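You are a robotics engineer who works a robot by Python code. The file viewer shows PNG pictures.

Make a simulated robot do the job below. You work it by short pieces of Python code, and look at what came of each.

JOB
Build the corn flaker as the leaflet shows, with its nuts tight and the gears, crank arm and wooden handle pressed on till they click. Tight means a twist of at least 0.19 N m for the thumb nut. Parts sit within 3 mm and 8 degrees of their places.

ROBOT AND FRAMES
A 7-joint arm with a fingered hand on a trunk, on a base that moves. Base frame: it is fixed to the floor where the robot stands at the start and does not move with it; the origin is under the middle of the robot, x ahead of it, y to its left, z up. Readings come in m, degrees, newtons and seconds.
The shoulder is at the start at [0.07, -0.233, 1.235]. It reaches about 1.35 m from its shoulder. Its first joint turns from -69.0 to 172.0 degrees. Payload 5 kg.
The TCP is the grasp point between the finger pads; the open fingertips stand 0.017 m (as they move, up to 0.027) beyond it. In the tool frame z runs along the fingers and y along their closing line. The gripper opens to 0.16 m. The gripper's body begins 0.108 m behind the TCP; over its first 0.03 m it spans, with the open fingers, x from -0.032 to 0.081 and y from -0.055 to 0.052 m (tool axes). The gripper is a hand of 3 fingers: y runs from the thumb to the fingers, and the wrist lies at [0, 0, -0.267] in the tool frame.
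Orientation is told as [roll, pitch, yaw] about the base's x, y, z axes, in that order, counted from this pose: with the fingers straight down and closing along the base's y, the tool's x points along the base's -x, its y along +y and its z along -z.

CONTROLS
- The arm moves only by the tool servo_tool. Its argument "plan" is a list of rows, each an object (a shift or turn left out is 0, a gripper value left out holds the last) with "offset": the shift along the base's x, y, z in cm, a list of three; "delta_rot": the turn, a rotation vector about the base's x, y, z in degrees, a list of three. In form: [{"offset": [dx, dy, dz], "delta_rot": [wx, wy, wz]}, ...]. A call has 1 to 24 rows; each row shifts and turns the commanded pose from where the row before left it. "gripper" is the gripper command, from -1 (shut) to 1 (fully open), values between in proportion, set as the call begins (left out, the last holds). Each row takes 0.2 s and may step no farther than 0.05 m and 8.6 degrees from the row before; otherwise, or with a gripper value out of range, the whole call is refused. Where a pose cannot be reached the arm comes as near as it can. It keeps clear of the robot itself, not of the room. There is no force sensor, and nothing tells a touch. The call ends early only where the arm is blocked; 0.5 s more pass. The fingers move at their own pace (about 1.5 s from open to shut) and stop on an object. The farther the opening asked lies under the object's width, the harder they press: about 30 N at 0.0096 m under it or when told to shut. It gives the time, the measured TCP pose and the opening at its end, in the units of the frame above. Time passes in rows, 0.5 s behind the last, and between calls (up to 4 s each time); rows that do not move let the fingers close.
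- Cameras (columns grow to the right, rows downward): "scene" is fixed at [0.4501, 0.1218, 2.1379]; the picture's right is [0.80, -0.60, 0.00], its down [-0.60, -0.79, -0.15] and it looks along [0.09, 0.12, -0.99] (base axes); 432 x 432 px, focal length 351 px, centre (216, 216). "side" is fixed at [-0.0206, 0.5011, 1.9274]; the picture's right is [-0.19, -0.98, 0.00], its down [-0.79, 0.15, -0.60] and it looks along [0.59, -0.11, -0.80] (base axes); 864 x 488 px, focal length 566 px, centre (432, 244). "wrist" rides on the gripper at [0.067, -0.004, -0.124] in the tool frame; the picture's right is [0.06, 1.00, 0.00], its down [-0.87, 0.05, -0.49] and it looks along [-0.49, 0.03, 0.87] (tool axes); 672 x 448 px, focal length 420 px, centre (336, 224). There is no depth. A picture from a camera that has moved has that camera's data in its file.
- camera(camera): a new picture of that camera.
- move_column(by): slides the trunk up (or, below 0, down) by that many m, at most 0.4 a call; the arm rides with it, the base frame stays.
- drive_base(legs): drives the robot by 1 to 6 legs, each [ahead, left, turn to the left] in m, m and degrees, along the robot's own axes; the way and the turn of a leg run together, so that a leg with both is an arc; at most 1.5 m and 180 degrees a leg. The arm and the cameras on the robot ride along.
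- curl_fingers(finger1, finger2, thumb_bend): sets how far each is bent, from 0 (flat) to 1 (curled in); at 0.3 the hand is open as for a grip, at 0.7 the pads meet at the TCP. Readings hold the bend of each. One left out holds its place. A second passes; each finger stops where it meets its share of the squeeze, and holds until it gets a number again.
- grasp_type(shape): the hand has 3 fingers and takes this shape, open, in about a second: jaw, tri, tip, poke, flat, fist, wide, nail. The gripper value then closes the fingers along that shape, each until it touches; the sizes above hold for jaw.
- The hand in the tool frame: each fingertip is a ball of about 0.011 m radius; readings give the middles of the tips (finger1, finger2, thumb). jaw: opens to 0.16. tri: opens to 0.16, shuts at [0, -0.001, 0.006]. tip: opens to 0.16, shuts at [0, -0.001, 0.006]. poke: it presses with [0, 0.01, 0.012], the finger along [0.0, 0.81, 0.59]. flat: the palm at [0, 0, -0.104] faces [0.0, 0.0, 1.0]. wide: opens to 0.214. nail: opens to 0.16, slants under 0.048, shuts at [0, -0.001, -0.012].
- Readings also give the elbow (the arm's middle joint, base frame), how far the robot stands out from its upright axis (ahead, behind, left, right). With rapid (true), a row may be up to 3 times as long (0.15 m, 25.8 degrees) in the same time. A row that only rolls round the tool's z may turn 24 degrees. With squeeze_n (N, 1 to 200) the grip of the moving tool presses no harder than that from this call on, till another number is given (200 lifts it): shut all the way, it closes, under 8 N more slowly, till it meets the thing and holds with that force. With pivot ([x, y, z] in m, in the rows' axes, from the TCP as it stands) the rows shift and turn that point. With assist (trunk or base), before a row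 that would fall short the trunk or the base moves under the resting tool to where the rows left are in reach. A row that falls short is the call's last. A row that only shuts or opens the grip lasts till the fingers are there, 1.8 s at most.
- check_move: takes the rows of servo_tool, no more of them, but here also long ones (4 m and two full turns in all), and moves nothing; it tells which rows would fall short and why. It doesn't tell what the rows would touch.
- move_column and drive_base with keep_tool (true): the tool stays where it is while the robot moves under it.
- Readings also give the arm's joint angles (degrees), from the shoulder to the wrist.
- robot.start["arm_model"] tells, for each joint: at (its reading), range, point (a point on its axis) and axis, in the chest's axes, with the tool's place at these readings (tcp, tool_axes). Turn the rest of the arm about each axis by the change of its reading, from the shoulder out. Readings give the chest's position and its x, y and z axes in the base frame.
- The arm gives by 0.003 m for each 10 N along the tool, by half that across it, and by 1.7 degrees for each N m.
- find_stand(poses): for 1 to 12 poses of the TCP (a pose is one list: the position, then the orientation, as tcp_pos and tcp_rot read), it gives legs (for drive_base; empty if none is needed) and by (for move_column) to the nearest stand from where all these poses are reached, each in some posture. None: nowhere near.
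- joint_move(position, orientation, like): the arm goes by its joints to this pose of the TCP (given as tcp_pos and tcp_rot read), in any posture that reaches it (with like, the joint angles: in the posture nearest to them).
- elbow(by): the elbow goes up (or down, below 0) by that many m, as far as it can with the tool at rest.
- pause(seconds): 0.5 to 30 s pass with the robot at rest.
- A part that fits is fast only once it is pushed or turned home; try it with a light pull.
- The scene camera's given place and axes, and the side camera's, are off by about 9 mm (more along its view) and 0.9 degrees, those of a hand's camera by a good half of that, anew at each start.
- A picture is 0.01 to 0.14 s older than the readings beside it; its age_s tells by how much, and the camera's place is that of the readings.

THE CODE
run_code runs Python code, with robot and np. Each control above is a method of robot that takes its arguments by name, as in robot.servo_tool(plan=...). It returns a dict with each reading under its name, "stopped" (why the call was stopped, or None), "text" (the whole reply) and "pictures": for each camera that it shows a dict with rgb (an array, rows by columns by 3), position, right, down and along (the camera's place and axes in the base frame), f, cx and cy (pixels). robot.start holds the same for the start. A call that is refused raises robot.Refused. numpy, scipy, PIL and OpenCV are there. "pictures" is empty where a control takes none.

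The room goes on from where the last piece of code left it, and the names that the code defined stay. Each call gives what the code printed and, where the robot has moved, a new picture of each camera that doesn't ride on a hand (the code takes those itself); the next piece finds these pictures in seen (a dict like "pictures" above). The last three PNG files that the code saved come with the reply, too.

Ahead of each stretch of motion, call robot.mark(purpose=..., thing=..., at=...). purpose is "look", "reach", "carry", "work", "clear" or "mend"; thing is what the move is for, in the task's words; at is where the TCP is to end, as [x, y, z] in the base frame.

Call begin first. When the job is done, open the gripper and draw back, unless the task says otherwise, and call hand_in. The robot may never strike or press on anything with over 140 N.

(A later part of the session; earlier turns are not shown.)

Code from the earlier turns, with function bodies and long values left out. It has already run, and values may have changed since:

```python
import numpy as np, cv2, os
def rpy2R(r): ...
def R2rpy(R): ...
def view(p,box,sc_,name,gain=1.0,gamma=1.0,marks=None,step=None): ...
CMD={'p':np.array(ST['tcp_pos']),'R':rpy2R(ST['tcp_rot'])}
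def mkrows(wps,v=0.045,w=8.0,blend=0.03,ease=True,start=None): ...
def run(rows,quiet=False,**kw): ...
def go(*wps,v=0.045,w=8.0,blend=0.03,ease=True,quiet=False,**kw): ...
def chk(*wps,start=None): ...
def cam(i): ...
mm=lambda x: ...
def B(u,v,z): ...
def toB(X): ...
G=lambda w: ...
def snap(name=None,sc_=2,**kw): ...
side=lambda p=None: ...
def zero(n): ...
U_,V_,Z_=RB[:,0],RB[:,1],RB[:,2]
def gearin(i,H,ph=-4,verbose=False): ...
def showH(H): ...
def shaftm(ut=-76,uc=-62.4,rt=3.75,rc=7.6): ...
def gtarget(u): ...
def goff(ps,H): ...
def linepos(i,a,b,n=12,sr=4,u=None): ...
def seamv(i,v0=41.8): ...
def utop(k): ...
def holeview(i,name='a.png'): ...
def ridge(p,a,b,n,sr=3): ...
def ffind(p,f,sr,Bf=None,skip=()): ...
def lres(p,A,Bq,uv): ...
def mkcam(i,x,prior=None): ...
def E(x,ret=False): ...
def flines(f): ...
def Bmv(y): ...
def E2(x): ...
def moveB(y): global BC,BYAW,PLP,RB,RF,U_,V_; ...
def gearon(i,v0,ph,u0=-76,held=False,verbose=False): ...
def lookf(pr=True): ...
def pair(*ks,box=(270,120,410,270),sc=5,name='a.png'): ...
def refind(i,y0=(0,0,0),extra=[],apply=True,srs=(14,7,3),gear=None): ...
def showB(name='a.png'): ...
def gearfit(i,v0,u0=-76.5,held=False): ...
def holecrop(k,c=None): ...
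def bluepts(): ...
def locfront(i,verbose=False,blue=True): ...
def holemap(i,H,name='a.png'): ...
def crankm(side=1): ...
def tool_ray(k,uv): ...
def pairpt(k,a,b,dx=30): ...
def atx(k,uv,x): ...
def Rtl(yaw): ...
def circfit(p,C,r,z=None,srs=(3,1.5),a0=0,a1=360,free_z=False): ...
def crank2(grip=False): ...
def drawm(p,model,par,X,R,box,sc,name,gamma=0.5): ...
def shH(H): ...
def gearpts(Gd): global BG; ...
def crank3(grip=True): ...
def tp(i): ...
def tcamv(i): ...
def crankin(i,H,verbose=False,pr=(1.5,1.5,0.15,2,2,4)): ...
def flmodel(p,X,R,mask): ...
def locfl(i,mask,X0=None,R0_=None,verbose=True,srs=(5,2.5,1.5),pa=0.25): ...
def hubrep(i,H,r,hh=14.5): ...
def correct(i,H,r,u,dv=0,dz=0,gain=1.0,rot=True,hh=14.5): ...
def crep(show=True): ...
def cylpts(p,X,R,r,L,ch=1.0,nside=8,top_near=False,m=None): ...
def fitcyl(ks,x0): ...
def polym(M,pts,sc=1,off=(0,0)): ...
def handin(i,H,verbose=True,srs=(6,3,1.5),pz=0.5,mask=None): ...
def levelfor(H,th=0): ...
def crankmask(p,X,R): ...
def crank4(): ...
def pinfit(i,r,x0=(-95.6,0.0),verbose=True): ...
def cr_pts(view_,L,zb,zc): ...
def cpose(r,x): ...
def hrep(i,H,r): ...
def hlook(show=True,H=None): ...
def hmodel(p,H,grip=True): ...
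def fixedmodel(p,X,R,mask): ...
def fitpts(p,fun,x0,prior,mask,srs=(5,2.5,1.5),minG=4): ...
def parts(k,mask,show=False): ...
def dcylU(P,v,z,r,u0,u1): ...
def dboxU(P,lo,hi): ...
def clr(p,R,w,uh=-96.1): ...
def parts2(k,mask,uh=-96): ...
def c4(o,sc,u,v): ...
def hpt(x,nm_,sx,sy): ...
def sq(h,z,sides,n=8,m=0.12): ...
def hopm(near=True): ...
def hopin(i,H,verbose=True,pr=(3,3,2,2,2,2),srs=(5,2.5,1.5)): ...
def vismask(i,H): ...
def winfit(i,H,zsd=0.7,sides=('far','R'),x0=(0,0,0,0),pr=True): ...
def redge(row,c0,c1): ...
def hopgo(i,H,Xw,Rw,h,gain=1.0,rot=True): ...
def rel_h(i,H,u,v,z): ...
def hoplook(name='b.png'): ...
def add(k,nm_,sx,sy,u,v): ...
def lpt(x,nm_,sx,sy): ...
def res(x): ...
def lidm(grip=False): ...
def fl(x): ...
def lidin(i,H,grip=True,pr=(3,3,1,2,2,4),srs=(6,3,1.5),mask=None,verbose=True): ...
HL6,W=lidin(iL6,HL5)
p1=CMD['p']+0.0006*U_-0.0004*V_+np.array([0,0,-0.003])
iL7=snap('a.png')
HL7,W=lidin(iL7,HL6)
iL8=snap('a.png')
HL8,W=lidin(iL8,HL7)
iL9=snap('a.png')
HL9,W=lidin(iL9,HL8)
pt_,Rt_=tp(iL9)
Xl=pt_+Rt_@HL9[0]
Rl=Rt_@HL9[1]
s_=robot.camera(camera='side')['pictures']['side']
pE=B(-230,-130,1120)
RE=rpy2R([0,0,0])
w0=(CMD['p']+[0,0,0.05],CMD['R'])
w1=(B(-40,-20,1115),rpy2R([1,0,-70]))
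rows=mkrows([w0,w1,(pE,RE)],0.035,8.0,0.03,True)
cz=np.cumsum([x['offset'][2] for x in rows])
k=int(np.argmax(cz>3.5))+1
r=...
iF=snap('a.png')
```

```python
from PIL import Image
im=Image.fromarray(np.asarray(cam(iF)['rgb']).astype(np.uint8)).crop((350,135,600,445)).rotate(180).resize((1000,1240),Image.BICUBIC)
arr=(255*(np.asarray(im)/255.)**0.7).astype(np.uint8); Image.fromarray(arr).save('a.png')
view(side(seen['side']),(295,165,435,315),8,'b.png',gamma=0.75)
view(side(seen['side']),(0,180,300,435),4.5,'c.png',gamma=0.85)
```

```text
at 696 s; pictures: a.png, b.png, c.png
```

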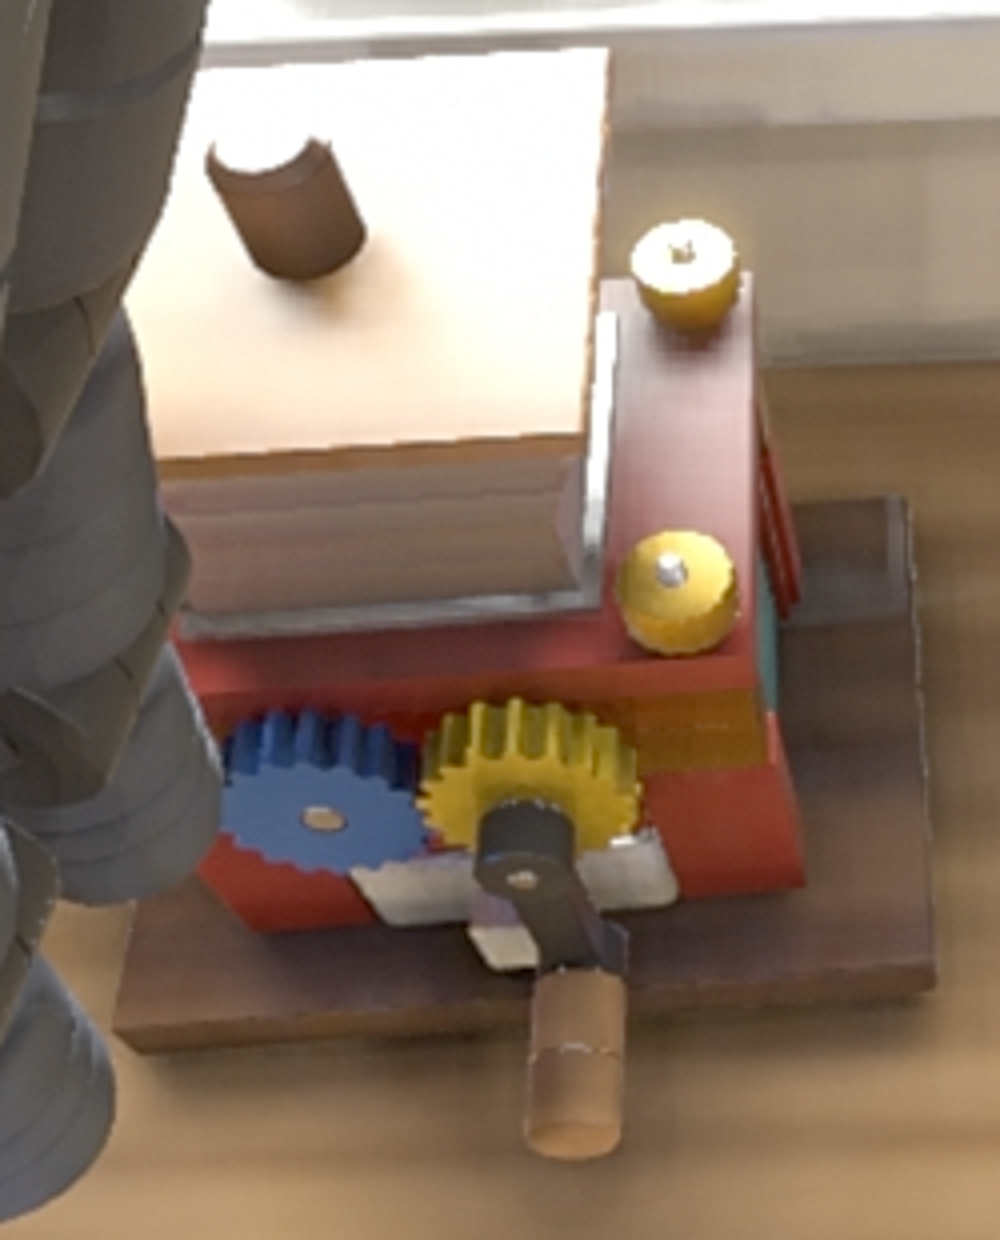

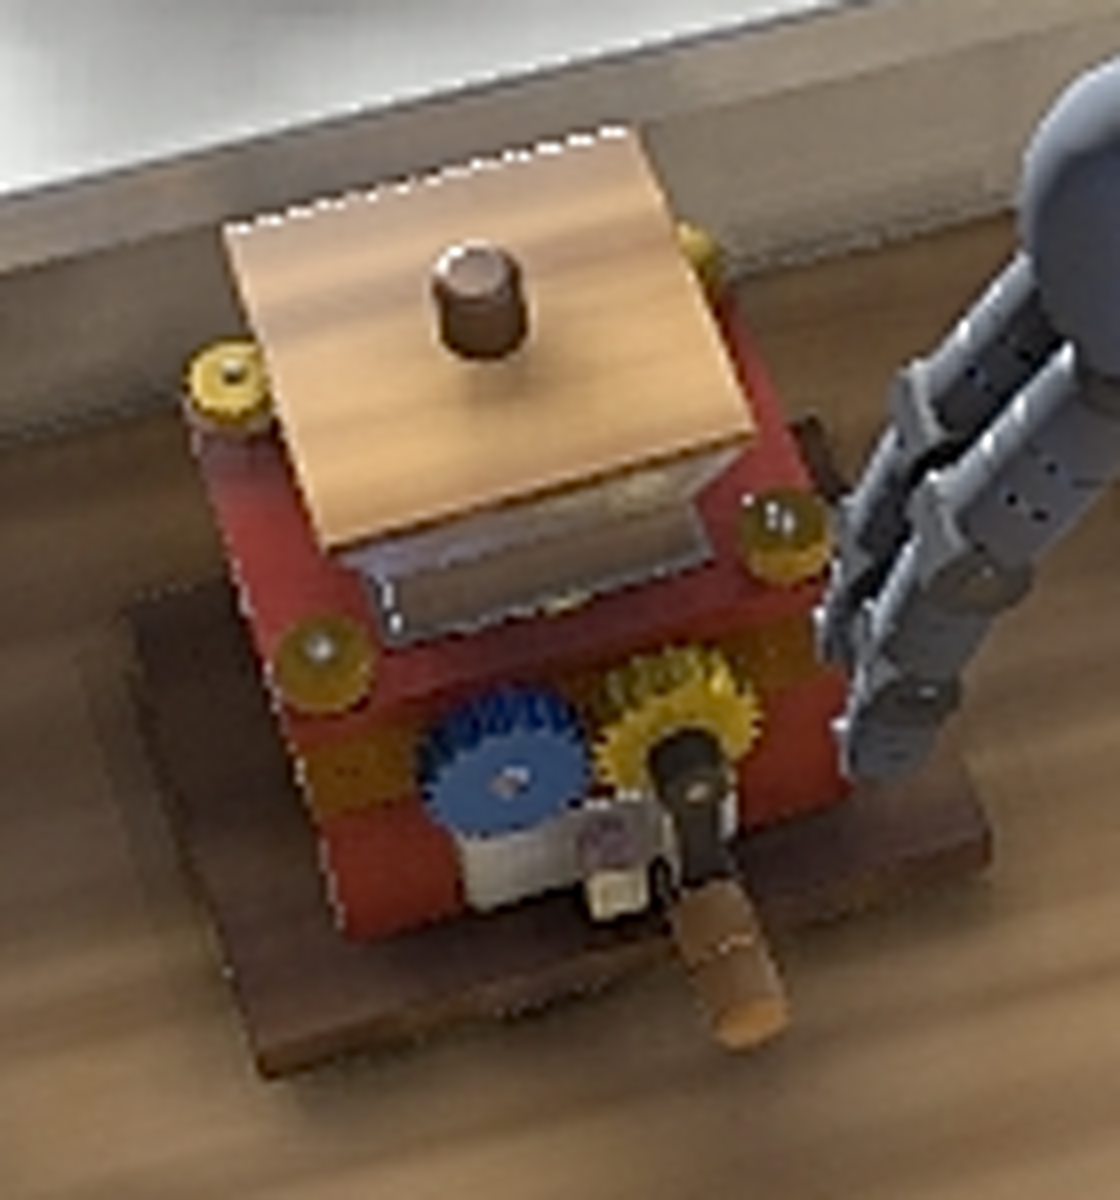

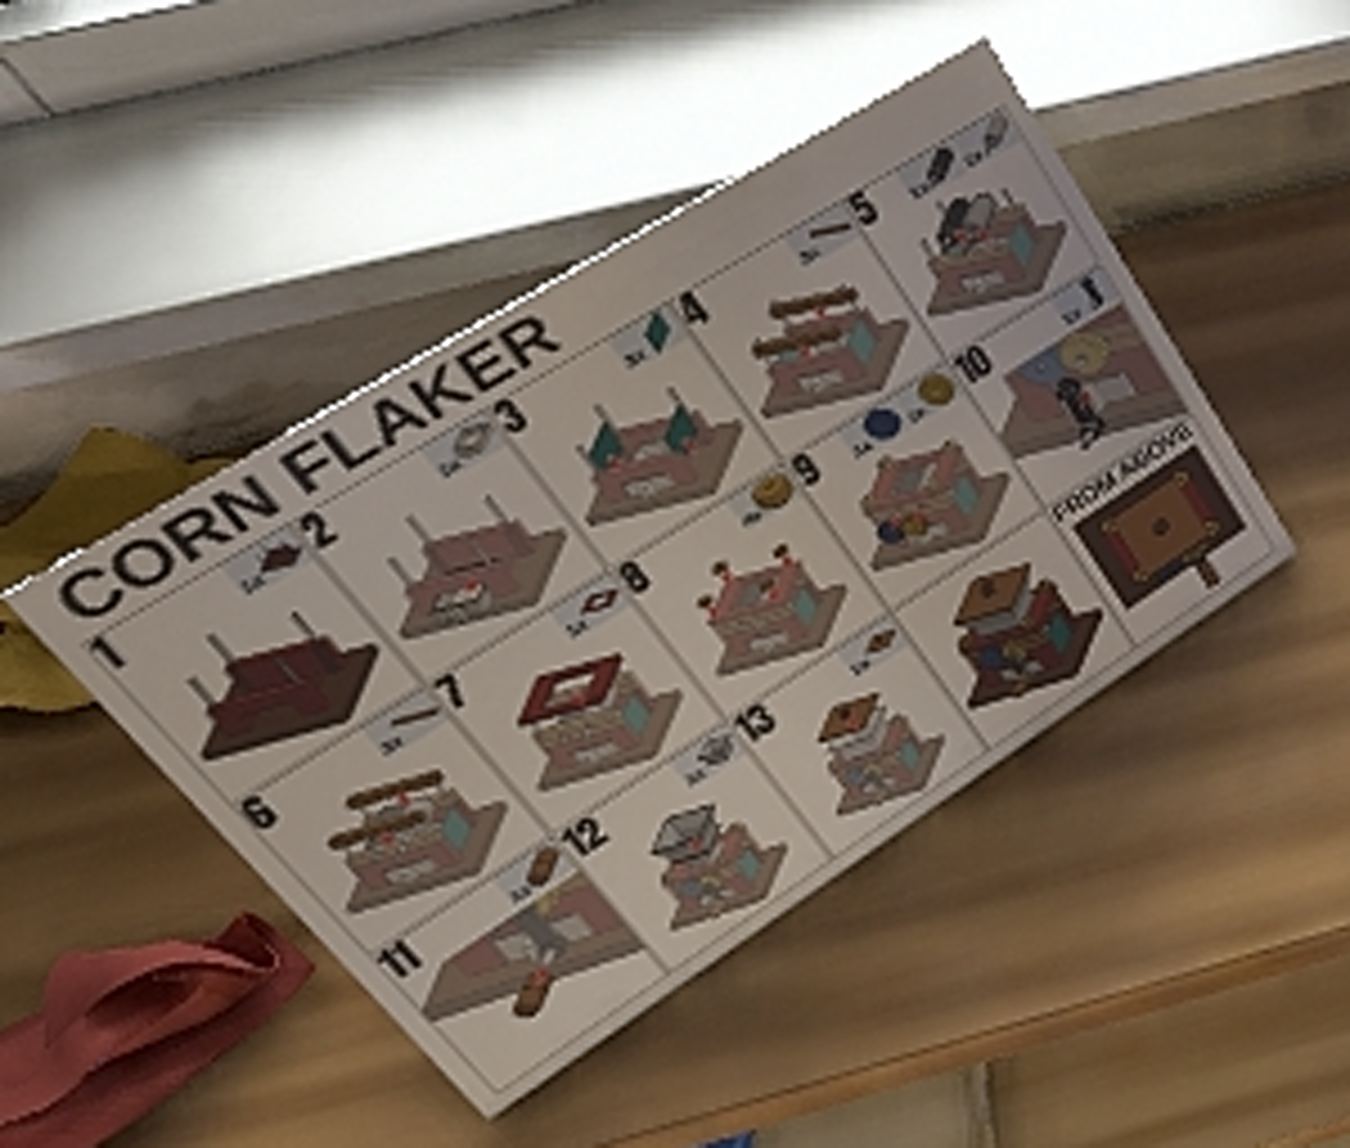

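Request:
hand_in()

```text
Handed in.
```

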